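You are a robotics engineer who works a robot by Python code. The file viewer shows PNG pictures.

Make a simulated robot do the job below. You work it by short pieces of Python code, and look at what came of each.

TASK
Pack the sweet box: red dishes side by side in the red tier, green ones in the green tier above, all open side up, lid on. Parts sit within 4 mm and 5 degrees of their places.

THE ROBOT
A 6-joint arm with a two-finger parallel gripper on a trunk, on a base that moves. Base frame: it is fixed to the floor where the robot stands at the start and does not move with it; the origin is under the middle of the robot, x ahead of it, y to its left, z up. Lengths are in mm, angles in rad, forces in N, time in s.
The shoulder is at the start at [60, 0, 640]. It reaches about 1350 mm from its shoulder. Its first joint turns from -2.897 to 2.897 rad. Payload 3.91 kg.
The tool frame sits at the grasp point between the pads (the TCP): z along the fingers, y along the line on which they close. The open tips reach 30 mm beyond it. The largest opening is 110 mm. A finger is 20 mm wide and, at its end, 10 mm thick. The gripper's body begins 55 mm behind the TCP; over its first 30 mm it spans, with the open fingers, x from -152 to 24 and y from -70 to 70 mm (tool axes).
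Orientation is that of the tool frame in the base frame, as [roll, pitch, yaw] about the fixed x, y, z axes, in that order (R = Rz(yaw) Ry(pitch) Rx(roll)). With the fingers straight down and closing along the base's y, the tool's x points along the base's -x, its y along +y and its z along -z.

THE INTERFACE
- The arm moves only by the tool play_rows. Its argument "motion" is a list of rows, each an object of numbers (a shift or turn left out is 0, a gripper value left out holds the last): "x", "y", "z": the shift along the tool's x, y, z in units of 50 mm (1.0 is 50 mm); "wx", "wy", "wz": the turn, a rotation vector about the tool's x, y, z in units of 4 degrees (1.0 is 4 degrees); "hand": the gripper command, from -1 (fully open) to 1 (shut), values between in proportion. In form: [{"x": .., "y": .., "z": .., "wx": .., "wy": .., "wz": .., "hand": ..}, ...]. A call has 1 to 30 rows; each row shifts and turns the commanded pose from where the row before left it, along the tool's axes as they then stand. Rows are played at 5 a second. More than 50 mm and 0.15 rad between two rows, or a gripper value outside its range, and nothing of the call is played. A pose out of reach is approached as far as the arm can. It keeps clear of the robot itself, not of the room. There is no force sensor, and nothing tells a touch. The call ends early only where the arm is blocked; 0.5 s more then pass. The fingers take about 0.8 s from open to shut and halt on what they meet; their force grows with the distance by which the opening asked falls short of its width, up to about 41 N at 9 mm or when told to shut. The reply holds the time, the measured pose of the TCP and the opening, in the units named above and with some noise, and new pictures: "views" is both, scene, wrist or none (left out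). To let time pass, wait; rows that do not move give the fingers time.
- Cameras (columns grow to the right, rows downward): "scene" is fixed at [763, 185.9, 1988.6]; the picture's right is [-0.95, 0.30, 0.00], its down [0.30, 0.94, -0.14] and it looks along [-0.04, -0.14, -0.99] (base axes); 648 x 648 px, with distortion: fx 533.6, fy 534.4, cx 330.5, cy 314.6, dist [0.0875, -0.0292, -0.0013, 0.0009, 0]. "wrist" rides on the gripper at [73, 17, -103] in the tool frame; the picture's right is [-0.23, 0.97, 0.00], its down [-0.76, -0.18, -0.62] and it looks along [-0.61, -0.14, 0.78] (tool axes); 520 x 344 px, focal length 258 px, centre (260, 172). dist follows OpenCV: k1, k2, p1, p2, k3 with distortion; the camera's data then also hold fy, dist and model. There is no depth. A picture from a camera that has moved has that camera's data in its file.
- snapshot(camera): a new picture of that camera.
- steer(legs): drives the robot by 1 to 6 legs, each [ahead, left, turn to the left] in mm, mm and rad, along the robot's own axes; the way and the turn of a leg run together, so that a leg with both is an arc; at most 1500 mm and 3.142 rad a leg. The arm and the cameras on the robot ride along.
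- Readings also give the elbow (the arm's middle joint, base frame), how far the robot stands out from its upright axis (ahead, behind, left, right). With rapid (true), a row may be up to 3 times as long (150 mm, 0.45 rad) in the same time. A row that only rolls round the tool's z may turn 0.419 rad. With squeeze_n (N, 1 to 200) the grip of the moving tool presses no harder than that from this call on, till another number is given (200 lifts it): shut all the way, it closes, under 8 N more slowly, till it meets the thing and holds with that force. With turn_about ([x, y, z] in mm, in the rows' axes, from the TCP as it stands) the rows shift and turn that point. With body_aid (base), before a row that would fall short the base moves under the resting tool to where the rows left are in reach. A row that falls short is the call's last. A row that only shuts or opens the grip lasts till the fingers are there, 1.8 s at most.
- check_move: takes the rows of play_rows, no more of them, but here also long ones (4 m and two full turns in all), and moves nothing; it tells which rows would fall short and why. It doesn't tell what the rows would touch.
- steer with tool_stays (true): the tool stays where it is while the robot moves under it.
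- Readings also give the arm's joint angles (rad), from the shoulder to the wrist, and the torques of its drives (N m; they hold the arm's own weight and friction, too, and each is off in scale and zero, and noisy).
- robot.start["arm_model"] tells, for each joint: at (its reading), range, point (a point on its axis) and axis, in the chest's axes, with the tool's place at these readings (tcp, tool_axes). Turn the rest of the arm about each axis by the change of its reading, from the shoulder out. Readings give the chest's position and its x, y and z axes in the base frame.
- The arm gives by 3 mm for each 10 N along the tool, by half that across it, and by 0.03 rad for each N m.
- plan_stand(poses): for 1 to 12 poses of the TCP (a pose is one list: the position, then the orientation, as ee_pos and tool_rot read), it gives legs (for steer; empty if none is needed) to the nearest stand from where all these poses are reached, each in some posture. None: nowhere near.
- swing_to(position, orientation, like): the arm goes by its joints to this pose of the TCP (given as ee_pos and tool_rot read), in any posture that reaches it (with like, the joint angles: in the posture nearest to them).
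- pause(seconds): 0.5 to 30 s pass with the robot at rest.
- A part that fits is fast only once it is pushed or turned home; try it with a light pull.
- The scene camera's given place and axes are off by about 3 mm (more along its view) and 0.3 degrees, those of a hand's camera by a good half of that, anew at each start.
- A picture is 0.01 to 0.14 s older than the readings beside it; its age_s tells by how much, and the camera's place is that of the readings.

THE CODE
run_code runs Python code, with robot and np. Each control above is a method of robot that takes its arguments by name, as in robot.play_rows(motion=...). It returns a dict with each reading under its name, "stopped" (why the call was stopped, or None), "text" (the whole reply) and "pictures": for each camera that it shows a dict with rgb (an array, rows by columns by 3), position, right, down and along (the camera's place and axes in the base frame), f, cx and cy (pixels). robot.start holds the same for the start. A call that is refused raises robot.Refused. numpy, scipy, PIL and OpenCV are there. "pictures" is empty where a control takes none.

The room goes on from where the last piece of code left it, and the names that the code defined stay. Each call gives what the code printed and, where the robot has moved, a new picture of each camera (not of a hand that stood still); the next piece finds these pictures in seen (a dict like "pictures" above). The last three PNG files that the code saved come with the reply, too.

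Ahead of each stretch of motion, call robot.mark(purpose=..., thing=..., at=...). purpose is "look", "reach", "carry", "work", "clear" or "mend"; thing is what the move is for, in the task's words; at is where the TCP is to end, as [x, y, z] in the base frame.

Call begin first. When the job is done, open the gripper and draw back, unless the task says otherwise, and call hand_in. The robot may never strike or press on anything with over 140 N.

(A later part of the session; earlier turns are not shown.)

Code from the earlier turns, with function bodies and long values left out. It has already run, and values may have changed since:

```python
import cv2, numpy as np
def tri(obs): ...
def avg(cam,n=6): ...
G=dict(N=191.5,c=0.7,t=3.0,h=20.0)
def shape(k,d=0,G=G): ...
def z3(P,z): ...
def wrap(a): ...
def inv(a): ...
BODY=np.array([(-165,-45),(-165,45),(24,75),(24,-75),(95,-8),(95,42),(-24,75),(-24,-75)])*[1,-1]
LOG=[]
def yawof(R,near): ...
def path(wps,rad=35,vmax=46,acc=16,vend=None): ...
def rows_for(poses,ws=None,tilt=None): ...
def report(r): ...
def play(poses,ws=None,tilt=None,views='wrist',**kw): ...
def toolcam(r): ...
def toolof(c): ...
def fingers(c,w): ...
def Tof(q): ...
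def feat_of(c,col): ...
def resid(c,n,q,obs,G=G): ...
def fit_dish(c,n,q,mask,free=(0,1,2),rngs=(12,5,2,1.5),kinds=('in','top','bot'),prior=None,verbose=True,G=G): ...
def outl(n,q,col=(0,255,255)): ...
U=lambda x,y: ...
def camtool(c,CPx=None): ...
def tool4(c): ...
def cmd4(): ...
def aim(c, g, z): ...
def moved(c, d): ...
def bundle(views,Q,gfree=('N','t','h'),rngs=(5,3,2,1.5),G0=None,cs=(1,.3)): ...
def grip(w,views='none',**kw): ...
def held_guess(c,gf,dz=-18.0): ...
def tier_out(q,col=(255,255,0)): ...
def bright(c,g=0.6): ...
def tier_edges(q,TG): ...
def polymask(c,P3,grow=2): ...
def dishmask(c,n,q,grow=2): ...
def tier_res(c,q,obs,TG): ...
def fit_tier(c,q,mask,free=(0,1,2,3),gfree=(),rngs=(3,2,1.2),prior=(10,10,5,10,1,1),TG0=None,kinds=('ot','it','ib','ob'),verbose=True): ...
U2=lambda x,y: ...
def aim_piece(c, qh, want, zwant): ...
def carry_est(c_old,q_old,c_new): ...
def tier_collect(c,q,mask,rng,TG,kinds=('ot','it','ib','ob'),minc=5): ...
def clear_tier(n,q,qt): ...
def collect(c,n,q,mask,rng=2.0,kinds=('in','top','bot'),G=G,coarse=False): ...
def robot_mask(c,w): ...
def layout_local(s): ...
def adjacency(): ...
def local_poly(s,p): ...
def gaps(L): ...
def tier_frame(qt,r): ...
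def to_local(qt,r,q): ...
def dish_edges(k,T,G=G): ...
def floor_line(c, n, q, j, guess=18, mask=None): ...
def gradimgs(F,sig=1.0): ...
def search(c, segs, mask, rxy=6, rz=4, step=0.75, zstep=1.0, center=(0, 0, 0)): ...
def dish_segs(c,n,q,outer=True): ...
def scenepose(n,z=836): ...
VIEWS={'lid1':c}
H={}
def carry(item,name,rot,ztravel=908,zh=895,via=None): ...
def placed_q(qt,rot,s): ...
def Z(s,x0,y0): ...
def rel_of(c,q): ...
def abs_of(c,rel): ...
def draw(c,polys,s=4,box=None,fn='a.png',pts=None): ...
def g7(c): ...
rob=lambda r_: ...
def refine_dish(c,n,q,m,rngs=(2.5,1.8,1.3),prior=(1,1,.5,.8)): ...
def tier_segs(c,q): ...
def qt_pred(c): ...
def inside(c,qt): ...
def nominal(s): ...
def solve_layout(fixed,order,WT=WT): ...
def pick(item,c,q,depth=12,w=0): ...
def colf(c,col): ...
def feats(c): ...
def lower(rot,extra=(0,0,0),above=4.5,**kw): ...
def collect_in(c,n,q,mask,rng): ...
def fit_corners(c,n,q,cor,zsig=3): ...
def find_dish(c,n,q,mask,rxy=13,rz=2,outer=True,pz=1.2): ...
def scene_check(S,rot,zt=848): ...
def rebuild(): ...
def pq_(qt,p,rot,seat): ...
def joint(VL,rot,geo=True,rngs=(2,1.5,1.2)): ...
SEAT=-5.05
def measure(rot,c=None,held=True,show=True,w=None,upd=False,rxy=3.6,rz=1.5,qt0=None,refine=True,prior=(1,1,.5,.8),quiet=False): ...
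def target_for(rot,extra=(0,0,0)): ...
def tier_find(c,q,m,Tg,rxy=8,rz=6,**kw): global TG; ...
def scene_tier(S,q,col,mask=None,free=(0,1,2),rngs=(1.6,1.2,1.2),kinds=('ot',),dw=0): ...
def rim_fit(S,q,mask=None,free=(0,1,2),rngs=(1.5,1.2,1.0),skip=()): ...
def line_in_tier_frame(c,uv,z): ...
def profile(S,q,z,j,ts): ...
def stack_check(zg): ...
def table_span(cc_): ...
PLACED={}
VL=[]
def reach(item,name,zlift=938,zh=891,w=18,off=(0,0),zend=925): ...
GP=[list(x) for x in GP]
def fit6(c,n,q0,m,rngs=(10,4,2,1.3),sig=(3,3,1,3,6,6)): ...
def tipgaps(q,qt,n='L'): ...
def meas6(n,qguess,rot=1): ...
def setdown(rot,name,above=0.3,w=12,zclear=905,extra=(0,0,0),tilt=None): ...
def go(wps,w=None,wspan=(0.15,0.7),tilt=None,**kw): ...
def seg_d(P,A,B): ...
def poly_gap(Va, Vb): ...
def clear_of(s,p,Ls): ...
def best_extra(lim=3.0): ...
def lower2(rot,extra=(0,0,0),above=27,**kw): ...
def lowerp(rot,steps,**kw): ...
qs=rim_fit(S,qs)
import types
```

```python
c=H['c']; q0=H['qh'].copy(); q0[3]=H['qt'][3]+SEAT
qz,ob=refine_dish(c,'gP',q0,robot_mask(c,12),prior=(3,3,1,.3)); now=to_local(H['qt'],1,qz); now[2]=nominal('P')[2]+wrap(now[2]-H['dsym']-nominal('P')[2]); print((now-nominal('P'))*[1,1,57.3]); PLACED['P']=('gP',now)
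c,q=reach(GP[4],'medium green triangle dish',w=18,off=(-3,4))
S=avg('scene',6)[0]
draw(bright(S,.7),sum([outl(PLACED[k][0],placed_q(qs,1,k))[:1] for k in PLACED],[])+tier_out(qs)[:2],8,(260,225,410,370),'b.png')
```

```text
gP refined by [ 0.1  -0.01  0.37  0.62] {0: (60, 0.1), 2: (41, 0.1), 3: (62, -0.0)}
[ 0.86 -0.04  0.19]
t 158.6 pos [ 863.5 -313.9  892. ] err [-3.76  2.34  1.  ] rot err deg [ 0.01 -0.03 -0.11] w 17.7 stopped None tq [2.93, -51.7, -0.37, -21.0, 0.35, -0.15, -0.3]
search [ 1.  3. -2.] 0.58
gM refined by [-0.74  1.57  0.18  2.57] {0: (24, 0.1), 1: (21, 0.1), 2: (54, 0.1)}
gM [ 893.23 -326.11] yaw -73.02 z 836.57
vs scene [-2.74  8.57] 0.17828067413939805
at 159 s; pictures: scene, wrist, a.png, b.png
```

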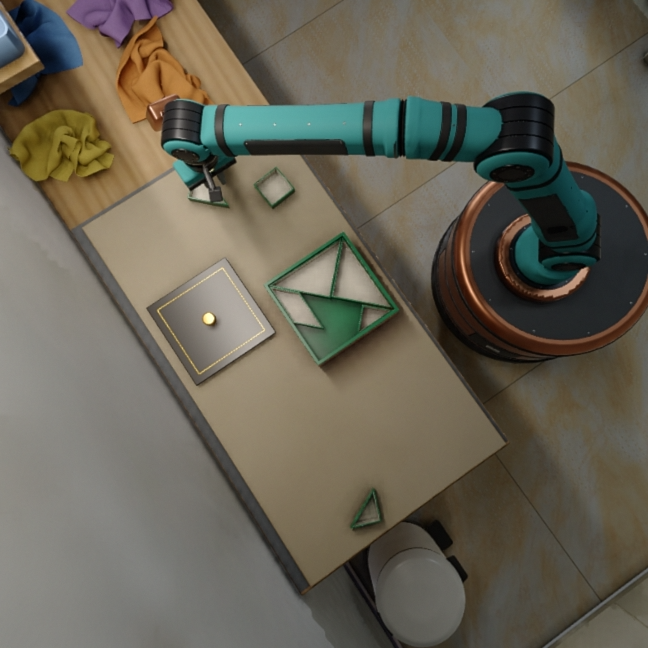

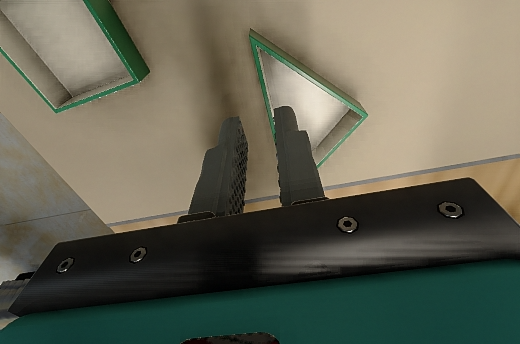

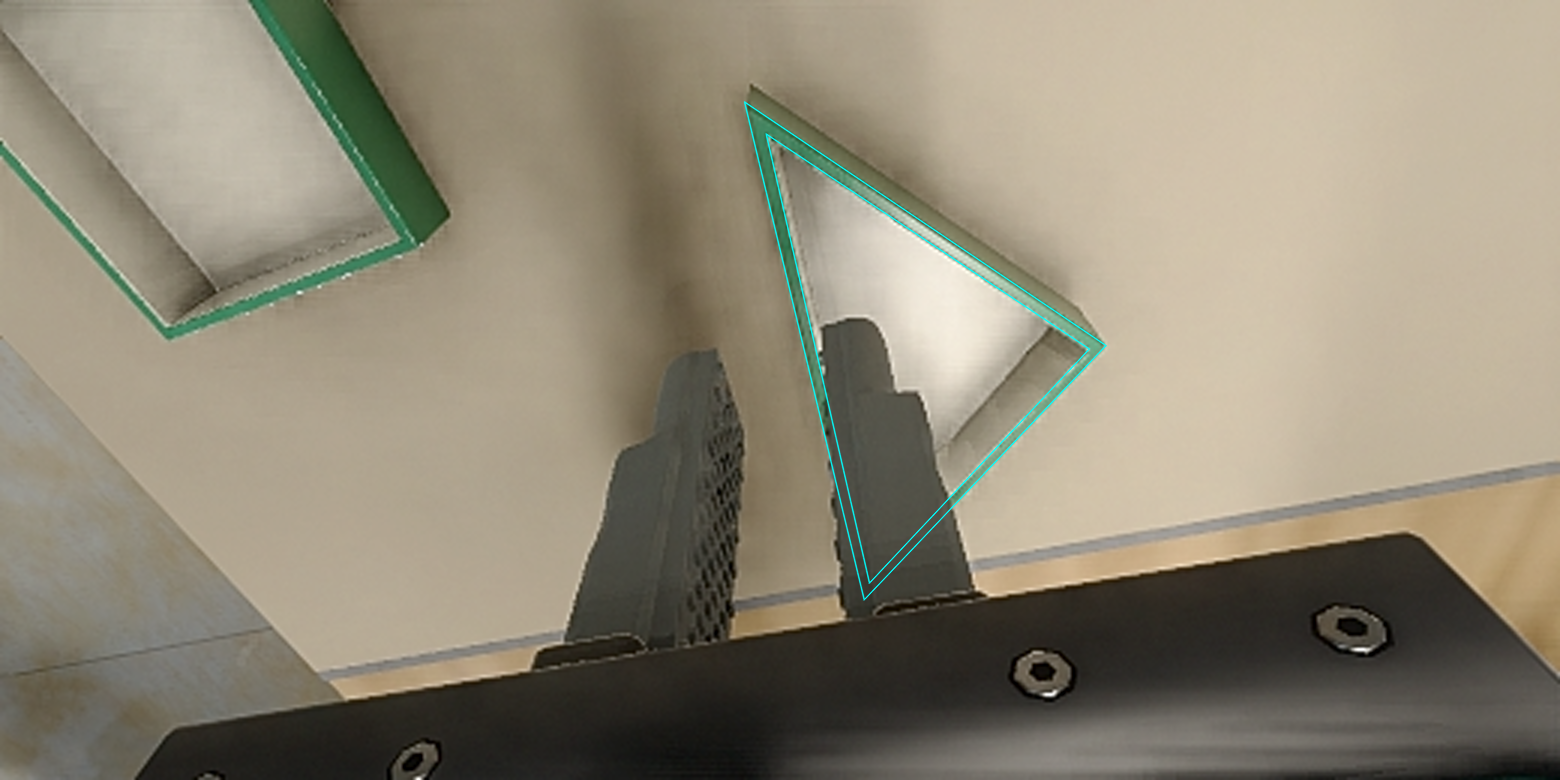

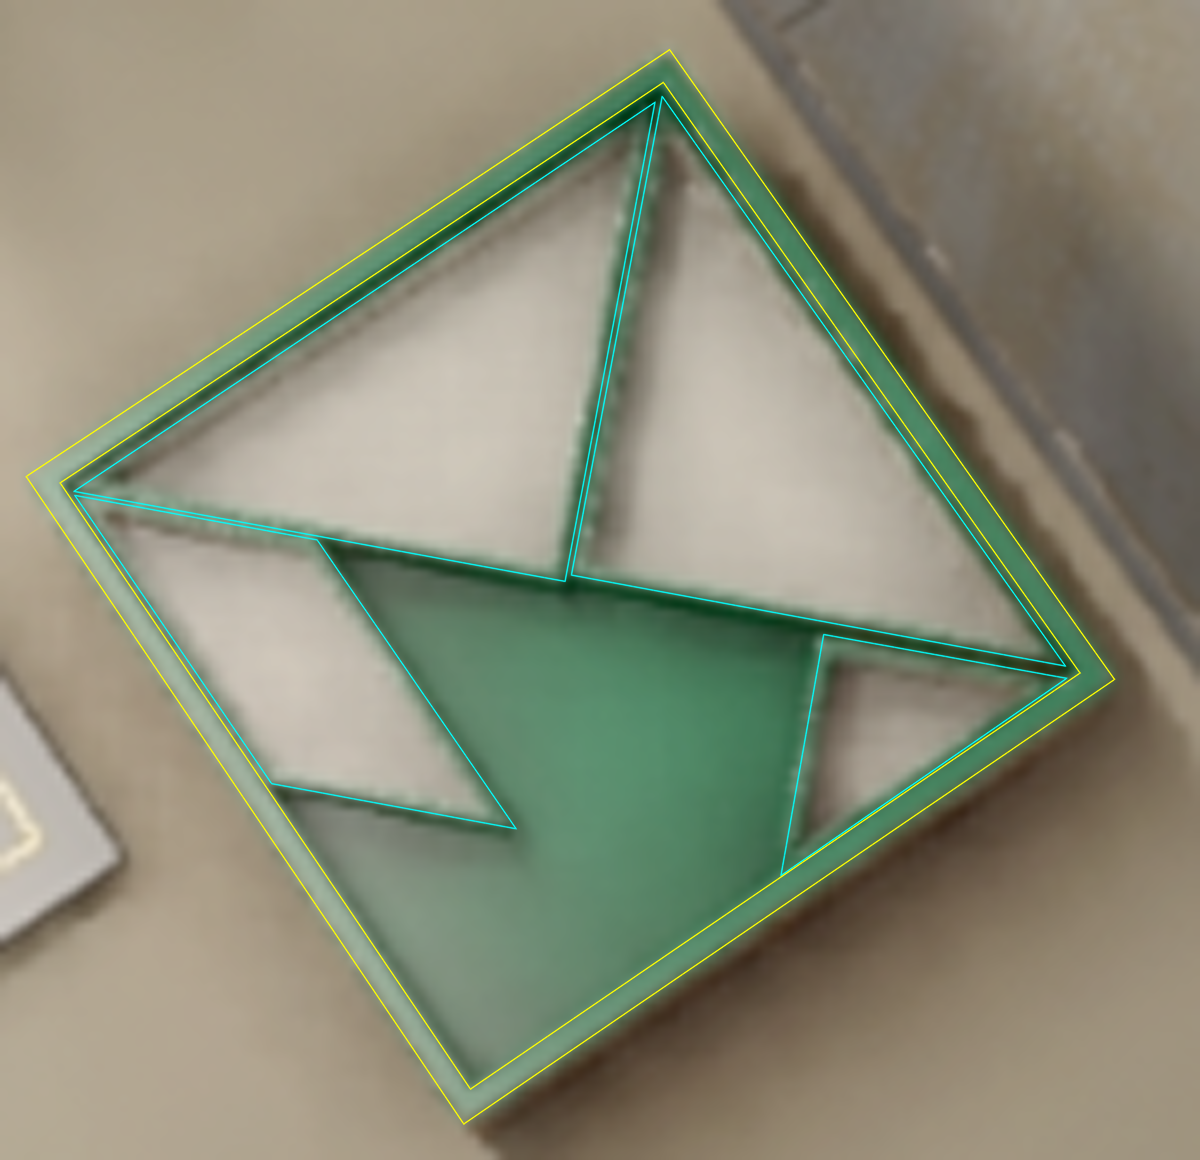

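```python
cw=[r for r in LOG if abs(r['t']-110.1)<.06][0]['pictures']['wrist']
print(tri([(cw,(114,56)),(S,(228,123))]))
draw(bright(S,.8),[],6,(100,10,250,160),'b.png'); draw(bright(cw,.8),[],4,(0,0,200,260),'c.png')
print(BODY if np.size(BODY)<200 else type(BODY))
```

```text
(array([ 803.75, -484.05,  794.54]), [array([0.46, 0.03]), array([-0.1 , -0.09])])
[[-165   45]
 [-165  -45]
 [  24  -75]
 [  24   75]
 [  95    8]
 [  95  -42]
 [ -24  -75]
 [ -24   75]]
at 159 s; pictures: b.png, c.png
```

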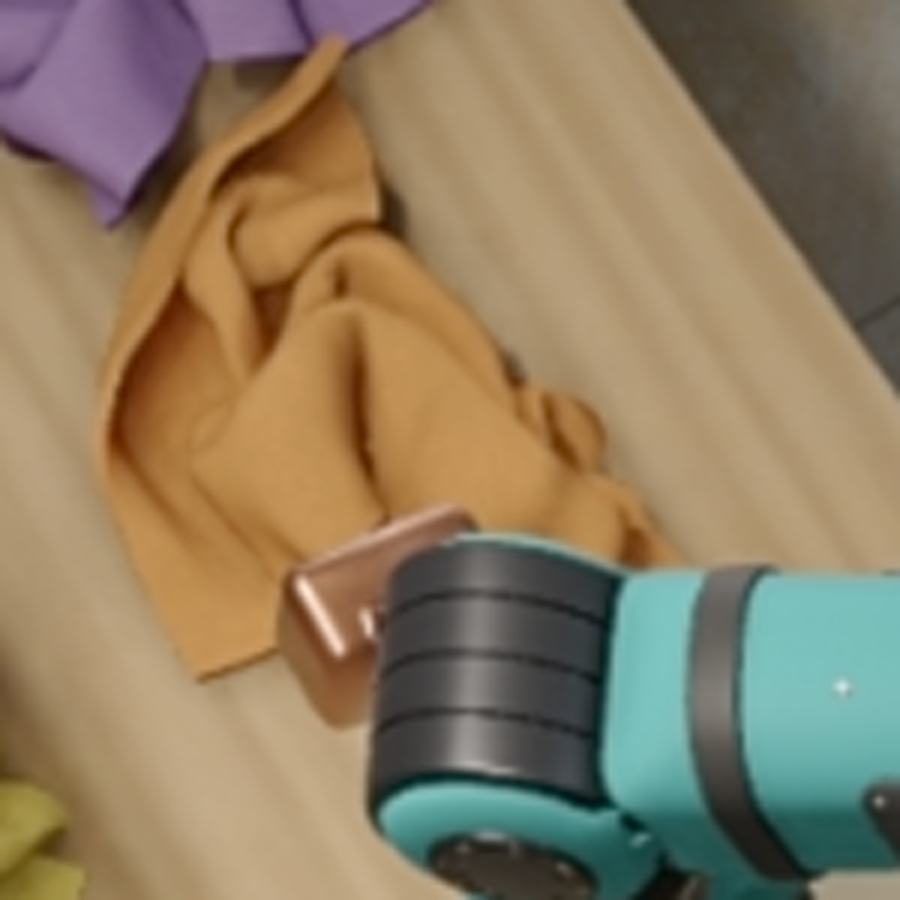

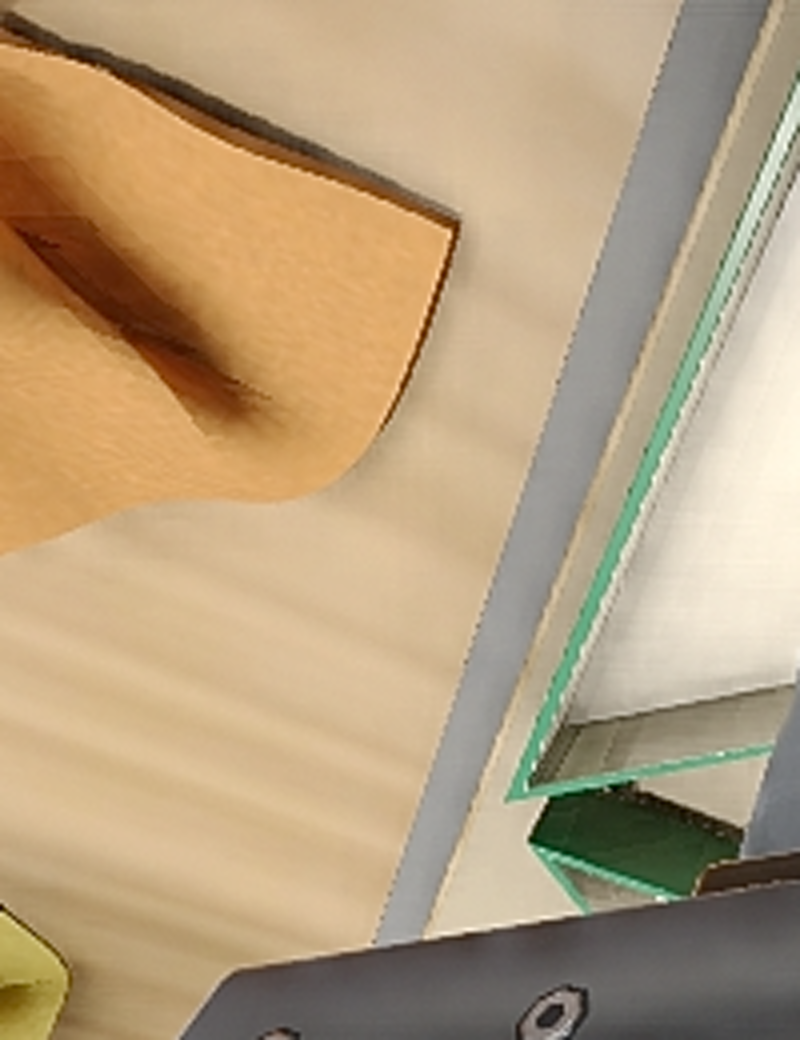

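```python
pick(GP[4],c,q)
carry(GP[4],'medium green triangle dish',1,ztravel=947,zh=928)
measure(1,upd=True); ex=best_extra()
```

```text
corr [  4.4    1.99 -38.58   0.21]
t 159.8 pos [ 868.8 -313.6  854.9] err [-2.86  0.66  2.48] rot err deg [ 0.12  0.   -0.32] w 17.7 stopped None tq [3.16, -52.41, -0.94, -21.01, 0.46, -0.24, -0.33]
search [ 1. -3.  0.] 0.57
gM refined by [-1.09  2.13 -0.08  1.88] {0: (64, -0.1), 1: (20, -0.0), 2: (69, -0.0)}
gM [ 893.13 -326.98] yaw -73.10 z 838.45
pre rel [-19.81 -19.37  -3.14 -18.36] [-21.25 -20.44  -3.14]
t 160.3 pos [ 869.  -313.4  854.5] err [-2.66  0.86  2.08] rot err deg [-0.03  0.09 -0.32] w 1.8 stopped None tq [2.38, -51.65, 0.05, -20.66, 0.47, -0.25, -0.42]
t 164.3 pos [712.4  73.4 928.7] err [-1.69  1.77  0.7 ] rot err deg [-0.14 -0.19 -0.06] w 1.8 stopped None tq [2.95, -30.74, -0.34, -21.16, 0.45, -0.27, -0.39]
gM refined by [ 0.26 -0.91 -0.03 -0.03] {0: (10, -0.0), 1: (31, 0.1), 2: (73, -0.0)}
assembly search [-0.6  -1.8   0.75] 0.67
tier [698.29   0.08] yaw 16.92 z 883.45 tilt [0.12 0.21] {'ot0': (49, 0.0), 'ot2': (137, 0.0), 'ot3': (127, 0.2), 'it0': (49, 0.0), 'it2': (107, -0.1), 'it3': (120, -0.1)}
   L1 shift [ 0.31 -0.28 -0.11] {0: (50, -0.2), 1: (18, 0.0), 2: (71, -0.1)}
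   L2 shift [-0.04  0.15  0.04] {0: (108, 0.0), 1: (72, 0.0), 2: (104, 0.0)}
   T2 shift [ 0.   -0.54 -0.17] {0: (32, -0.2), 1: (37, -0.2), 2: (48, -0.1)}
off target [1.74 2.03 0.05] above seat 34.0
gaps now  {('P', 'M'): [1.2, 1.3], ('M', 'wall1'): [3.4, 3.6], ('M', 'wall2'): [-0.3, -0.1]}
gaps goal {('P', 'M'): [1.3, 1.5], ('M', 'wall1'): [1.5, 1.5], ('M', 'wall2'): [1.5, 1.6]}
now {'w+x': -0.3, 'w-y': 3.4, 'T2': 1.6, 'P': 1.2}
target {'w+x': 1.5, 'w-y': 1.5, 'T2': 3.1, 'P': 1.3} from nominal [ 0.19 -0.21  0.04]
extra [ 0.    0.01 -0.  ] {'w+x': 1.5, 'w-y': 1.5, 'T2': 3.1, 'P': 1.3}
at 164 s; pictures: scene, wrist, a.png
```

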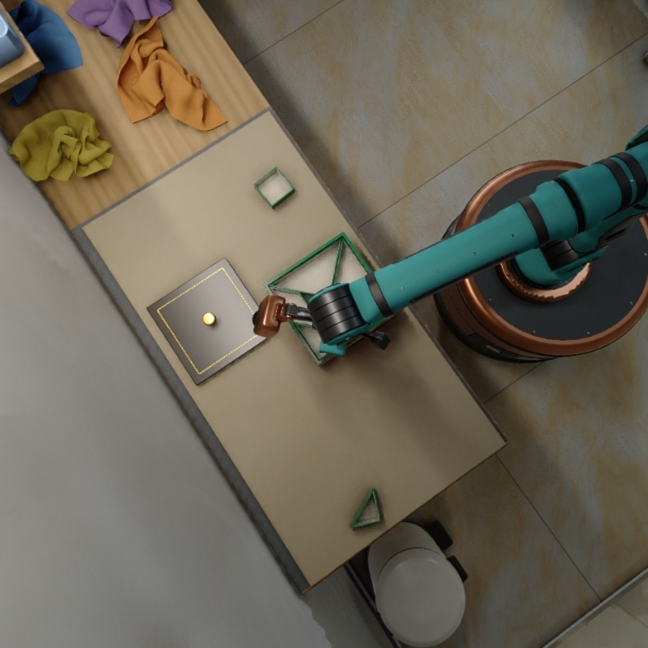

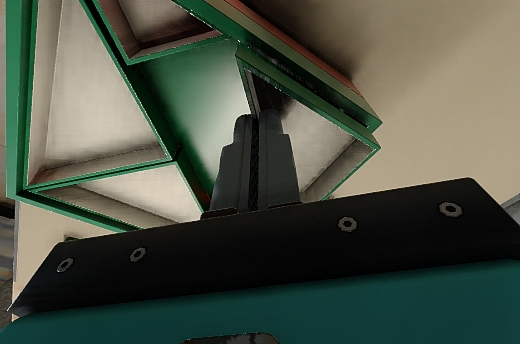

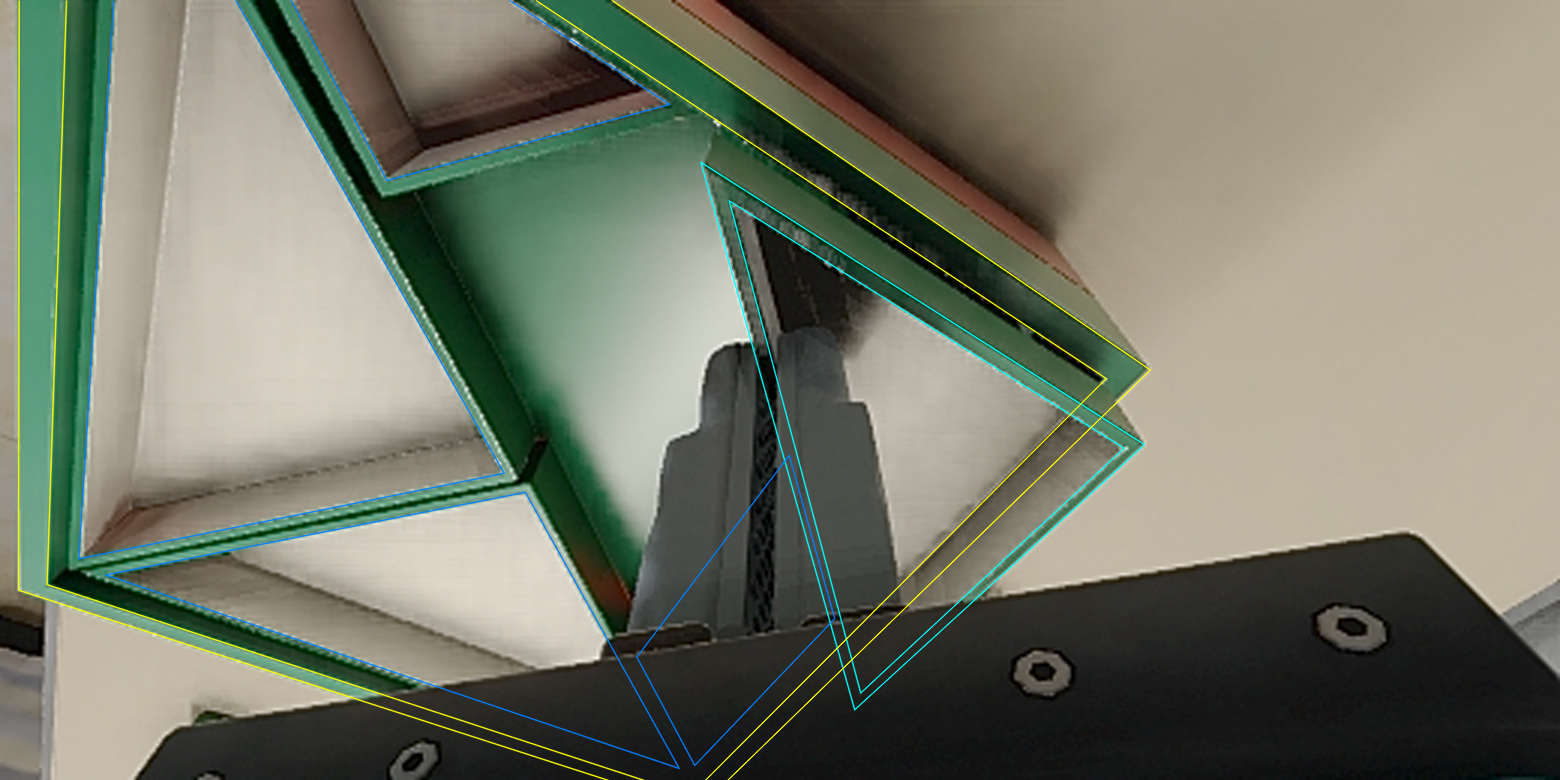

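```python
print(H['rel'],inv(H['gf']))
ex=lower2(1,(-0.2,0.2,0),above=27.8,upd=True); print(H['rel'])
draw(bright(H['c'],.6),outl('gM',H['qh'])+[(Tof(H['qh'])(z3(shape('M',0),-G['h'])),(255,0,255))]+tier_out(H['qt'])[:2],7,(200,20,400,220),'b.png')
```

```text
[-20.47 -19.96  -3.14 -18.39] [-21.25 -20.44  -3.14]
move [ 2.31 -1.3  -6.18 -0.05]
t 165.2 pos [714.9  71.4 924.7] err [-1.49  1.07  2.88] rot err deg [-0.24 -0.13 -0.01] w 1.8 stopped None tq [1.86, -30.87, -0.37, -21.29, 0.5, -0.25, -0.33]
gM refined by [ 0.03  0.03 -0.01  0.05] {0: (9, 0.1), 1: (31, -0.0), 2: (72, -0.0)}
assembly search [0. 0. 0.] 0.66
tier [698.91   2.01] yaw 16.91 z 882.80 tilt [0.18 0.11] {'ot0': (47, -0.1), 'ot2': (140, 0.2), 'it0': (48, 0.0), 'it2': (108, -0.5), 'it3': (123, 0.0)}
   L1 shift [ 0.21 -0.2  -0.09] {0: (49, -0.2), 1: (19, -0.1), 2: (73, -0.1)}
   L2 shift [-0.02  0.1   0.07] {0: (110, 0.1), 1: (74, 0.1), 2: (107, 0.0)}
   T2 shift [ 0.03 -0.22 -0.09] {0: (28, -0.1), 1: (36, -0.1), 2: (50, -0.1)}
off target [-0.27  0.62  0.06] above seat 29.4
gaps now  {('P', 'M'): [0.8, 0.9], ('M', 'wall1'): [2.0, 2.2], ('M', 'wall2'): [1.7, 1.9]}
gaps goal {('P', 'M'): [1.3, 1.5], ('M', 'wall1'): [1.5, 1.5], ('M', 'wall2'): [1.5, 1.6]}
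now {'w+x': 1.7, 'w-y': 2.0, 'T2': 2.9, 'P': 0.8}
target {'w+x': 1.5, 'w-y': 1.5, 'T2': 3.2, 'P': 1.3} from nominal [ 0.19 -0.21  0.04]
extra [ 0.01  0.01 -0.  ] {'w+x': 1.5, 'w-y': 1.5, 'T2': 3.2, 'P': 1.3}
[-20.48 -20.    -3.14 -18.34]
at 165 s; pictures: scene, wrist, a.png, b.png
```

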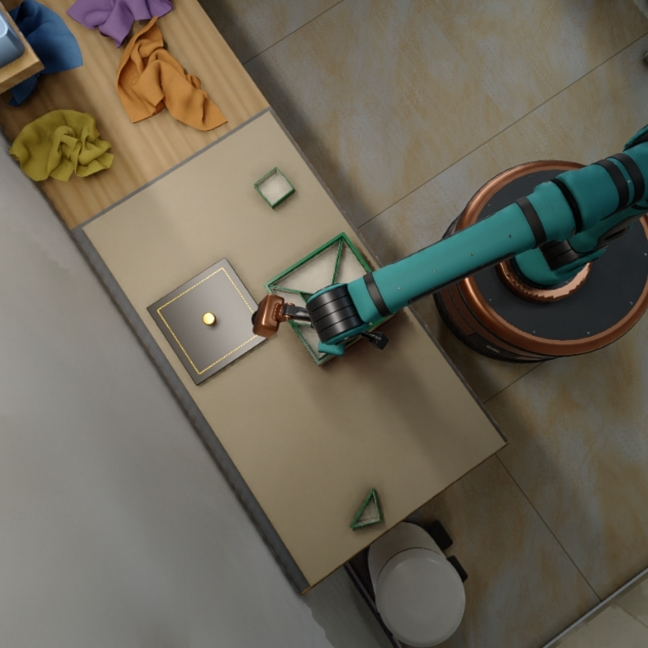

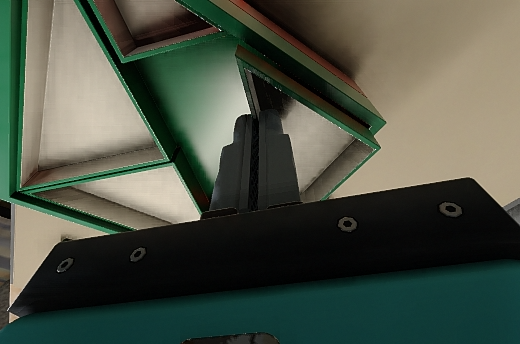

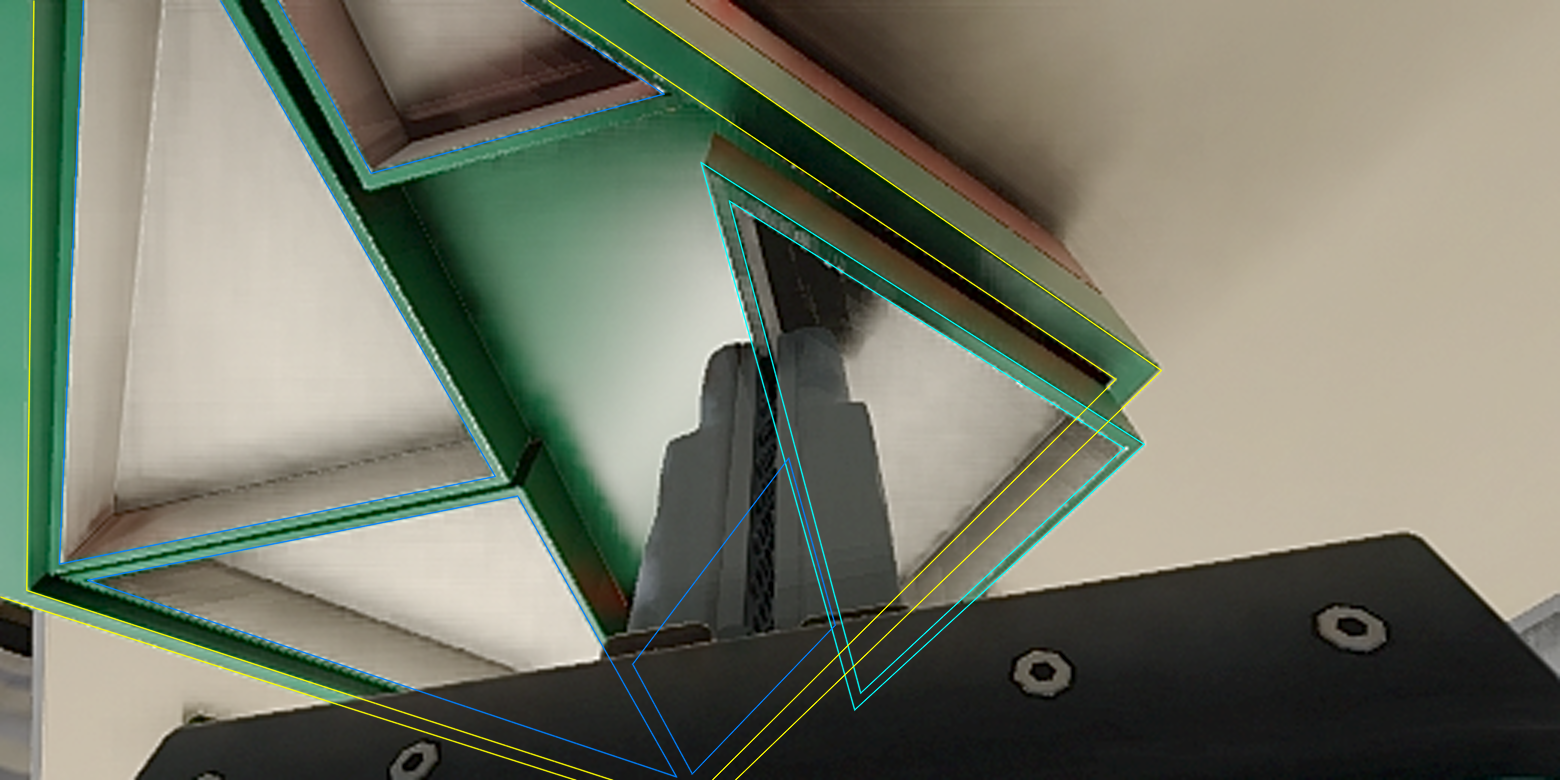

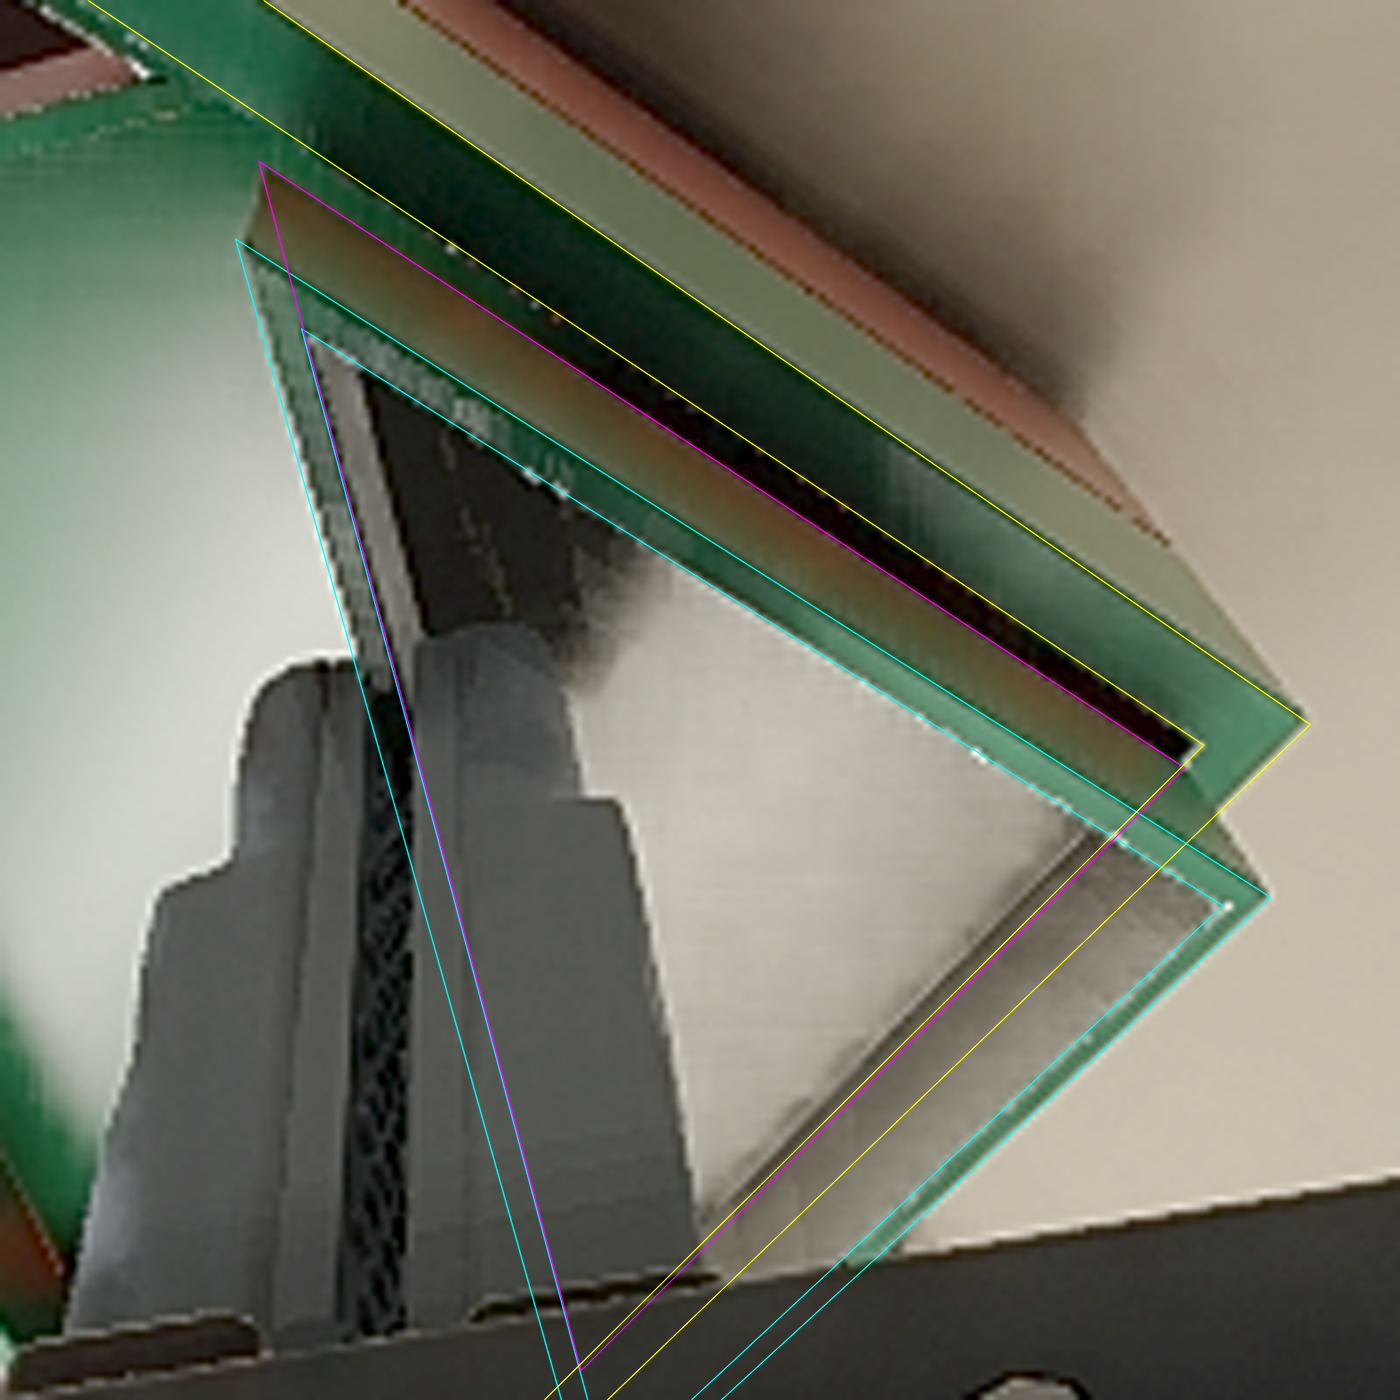

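```python
e1=(-0.1,0.6,0); e2=(0.6,-0.2,0)
ex=lowerp(1,[(e1,27),(e1,24),(e2,23),(e2,21),(e2,17),(e2,14)],upd=True); print(H['rel'])
```

```text
moves [[-0.0, 0.2, -2.4, -0.1], [-0.0, 0.2, -5.4, -0.1], [0.5, 1.1, -6.4, -0.1], [0.5, 1.1, -8.4, -0.1], [0.5, 1.1, -12.4, -0.1], [0.5, 1.1, -15.4, -0.1]]
t 166.8 pos [714.3  72.  908.1] err [-2.62  0.57  1.66] rot err deg [-0.24 -0.13  0.06] w 1.8 stopped None tq [2.51, -28.8, -0.02, -22.12, 0.69, -1.2, -0.41]
gM refined by [ 0.15 -0.02  0.04 -0.24] {0: (13, -0.0), 1: (31, -0.0), 2: (73, -0.0)}
assembly search [ 0.6 -0.6  0. ] 0.64
tier [699.01   1.18] yaw 16.98 z 882.83 tilt [0.14 0.03] {'ot0': (29, -0.1), 'ot2': (162, 0.0), 'it0': (35, 0.0), 'it2': (12, -0.6)}
   L1 shift [ 0.12  0.02 -0.14] {0: (36, -0.3), 1: (17, -0.2), 2: (76, -0.1)}
   L2 shift [ 0.05  0.16 -0.07] {0: (106, 0.2), 1: (78, 0.1), 2: (120, 0.1)}
   T2 shift [-0.   -0.19 -0.14] {0: (38, -0.1), 1: (44, -0.1), 2: (54, -0.1)}
off target [0.51 0.25 0.01] above seat 13.8
gaps now  {('P', 'M'): [1.5, 1.7], ('M', 'wall1'): [1.7, 1.8], ('M', 'wall2'): [1.0, 1.1]}
gaps goal {('P', 'M'): [1.3, 1.5], ('M', 'wall1'): [1.5, 1.5], ('M', 'wall2'): [1.5, 1.6]}
now {'w+x': 1.0, 'w-y': 1.7, 'T2': 2.5, 'P': 1.5}
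target {'w+x': 1.5, 'w-y': 1.5, 'T2': 3.1, 'P': 1.3} from nominal [ 0.19 -0.21  0.04]
extra [0.   0.01 0.  ] {'w+x': 1.5, 'w-y': 1.5, 'T2': 3.1, 'P': 1.3}
[-20.62 -20.06  -3.14 -18.58]
at 167 s; pictures: scene, wrist, a.png
```

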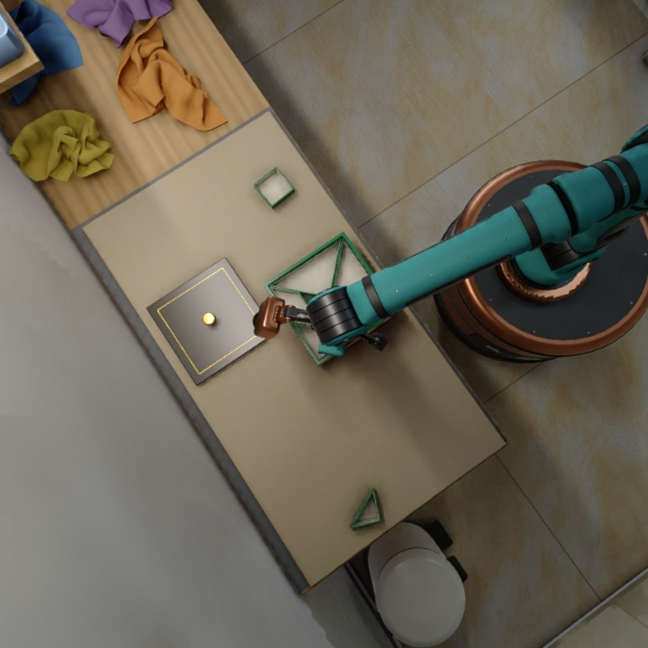

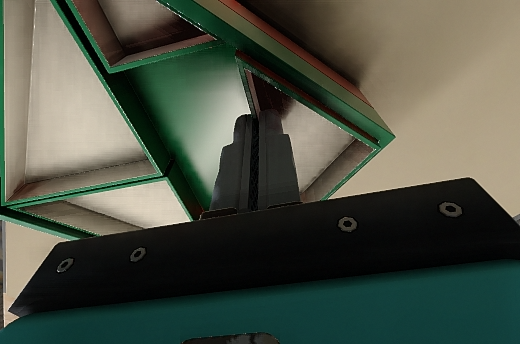

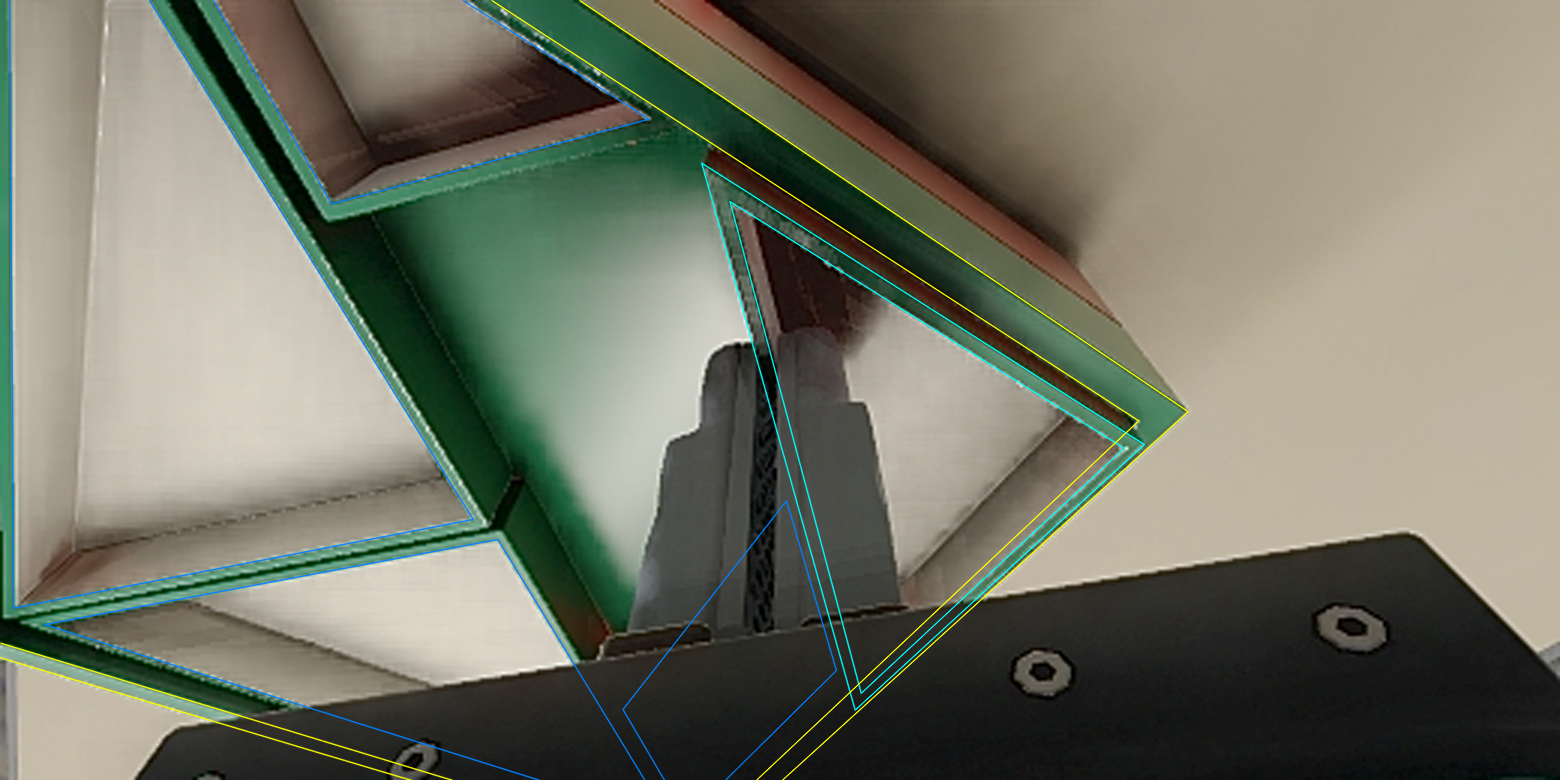

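```python
setdown(1,'medium green triangle dish',above=0.5,zclear=938,extra=(0.4,0.7,0))
```

```text
move [ -0.4   -0.23 -13.28  -0.01]
t 167.9 pos [714.   71.6 896.6] err [-2.52  0.4   3.44] rot err deg [-0.08 -0.09  0.07] w 1.8 stopped None tq [2.84, -30.48, -0.06, -19.57, 0.45, -0.14, -0.41]
t 168.7 pos [715.3  71.9 895.9] err [-1.22  0.7   2.74] rot err deg [-0.    0.07  0.07] w 11.6 stopped None tq [2.61, -31.84, -0.21, -21.51, 0.38, -0.32, -0.33]
gM refined by [-0.16 -0.16  0.04  1.47] {0: (36, 0.1), 1: (22, -0.0), 2: (62, -0.0)}
assembly search [ 1.2 -1.2  0. ] 0.66
tier [700.1    0.83] yaw 17.09 z 882.35 tilt [ 0.13 -0.01] {'ot0': (20, 0.0), 'ot1': (18, 0.0), 'ot2': (187, 0.1), 'it0': (21, 0.2), 'it1': (18, -0.1), 'it2': (14, -0.3)}
   L1 shift [ 0.11  0.1  -0.13] {0: (22, -0.4), 1: (10, -0.2), 2: (81, -0.1)}
   L2 shift [ 0.11  0.01 -0.22] {1: (77, 0.0), 2: (135, 0.0)}
   T2 shift [ 0.04 -0.2  -0.09] {0: (49, 0.0), 1: (53, 0.0), 2: (59, 0.0)}
   P shift [-0.02  0.02  0.  ] {1: (10, -0.1)}
off target [ 0.71  0.3  -0.07] above seat 0.5
gaps now  {('P', 'M'): [1.5, 1.8], ('M', 'wall1'): [1.8, 1.8], ('M', 'wall2'): [0.8, 0.8]}
gaps goal {('P', 'M'): [1.3, 1.5], ('M', 'wall1'): [1.5, 1.5], ('M', 'wall2'): [1.5, 1.6]}
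from nominal [ 0.9   0.09 -0.04]
at 169 s; pictures: scene, wrist, a.png
```

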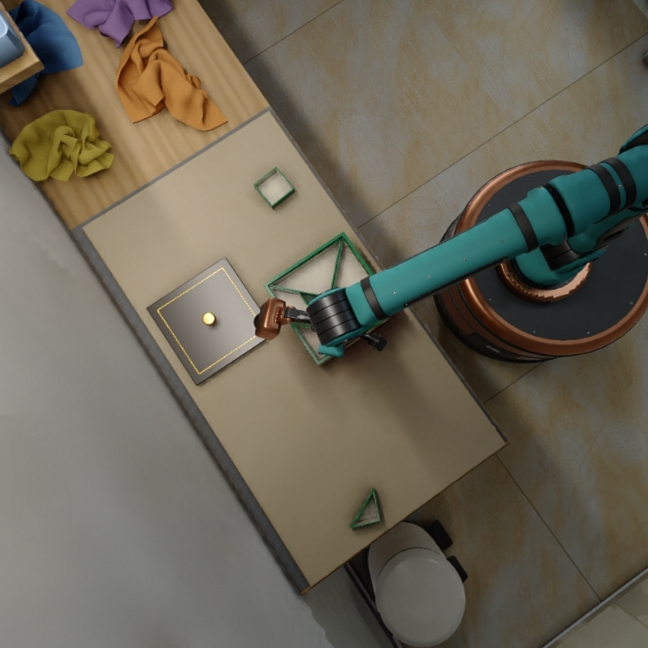

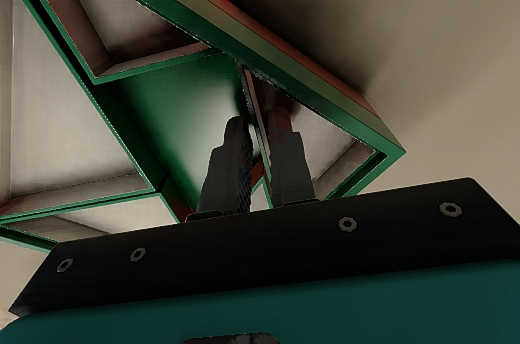

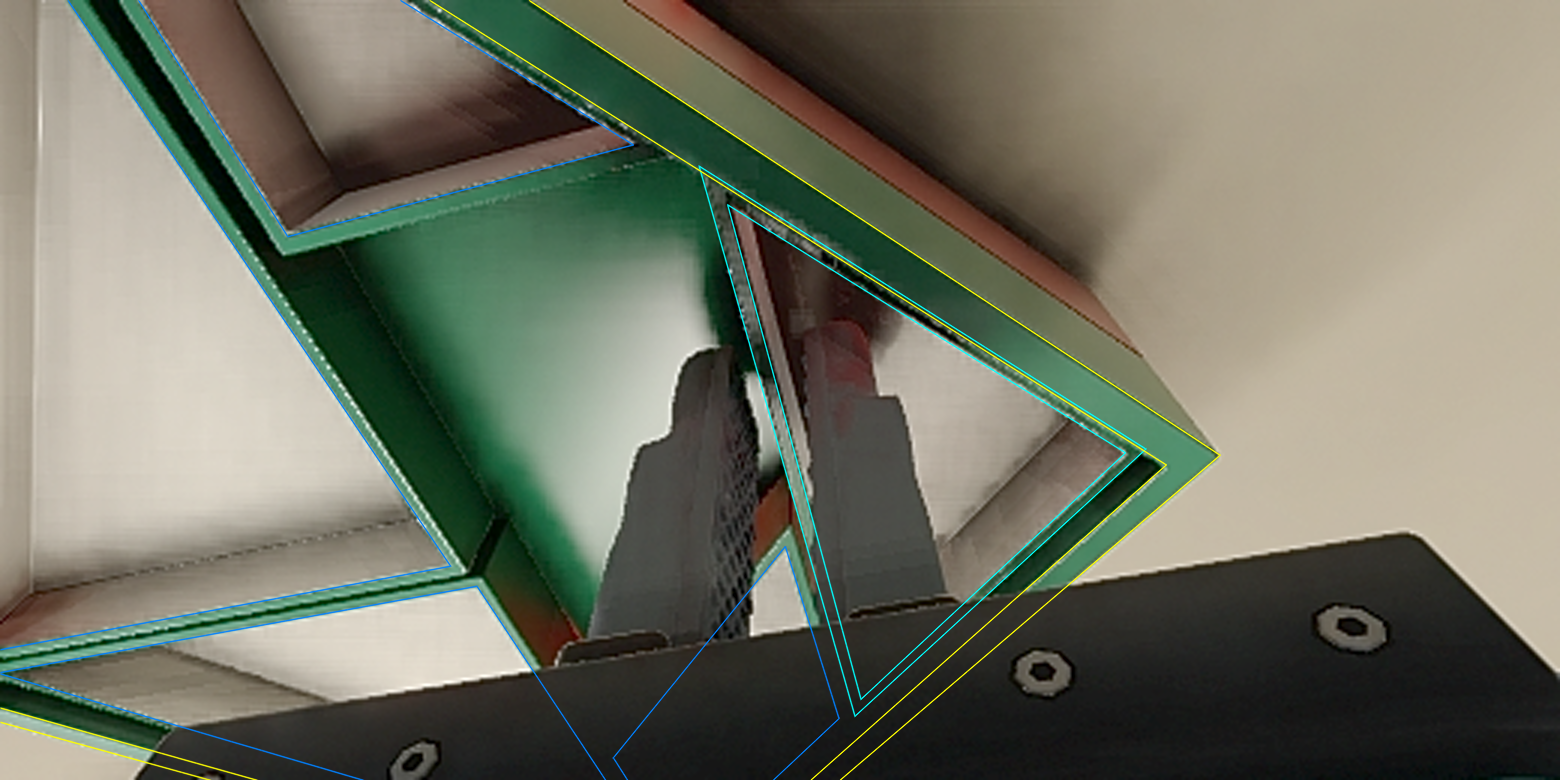

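```python
c,q=reach(GP[5],'small green triangle dish',w=17,off=(-4,2))
S=avg('scene',6)[0]; qs=rim_fit(S,qs)
draw(bright(S,.7),sum([outl(PLACED[k][0],placed_q(qs,1,k))[:1] for k in PLACED],[])+tier_out(qs)[:2],8,(260,225,410,370),'b.png')
print({k:((PLACED[k][1]-nominal(k))*[1,1,57.3]).round(2) for k in PLACED})
```

```text
t 171.7 pos [761.1 461.9 892.6] err [-1.44 -0.96  1.6 ] rot err deg [-0.27 -0.1   0.01] w 16.0 stopped None tq [2.6, -48.3, 0.31, -21.89, 0.53, -0.19, -0.41]
search [-1. -1. -2.] 0.4
gT2 refined by [-1.02 -0.2  -0.7   1.69] {0: (20, 0.1), 1: (38, 0.0), 2: (18, 0.0)}
gT2 [756.51 441.46] yaw 40.19 z 835.69
vs scene [-6.02  0.8 ] -0.6974860474852391
[703.41  -2.21] yaw 16.64 z 882.5 [0. 0.] {'ot0': (64, 0.02), 'ot1': (65, -0.28), 'ot2': (63, 0.24), 'ot3': (64, 0.15), 'it0': (60, 0.14), 'it1': (60, 0.35), 'it2': (13, -0.14), 'it3': (48, -0.1)}
{'L1': array([ 1.08, -1.15,  0.08]), 'L2': array([-0.99,  0.61,  0.05]), 'T2': array([ 0.84, -0.59,  0.17]), 'P': array([ 0.85, -0.03,  0.19]), 'M': array([ 0.9 ,  0.09, -0.04])}
at 172 s; pictures: scene, wrist, a.png, b.png
```

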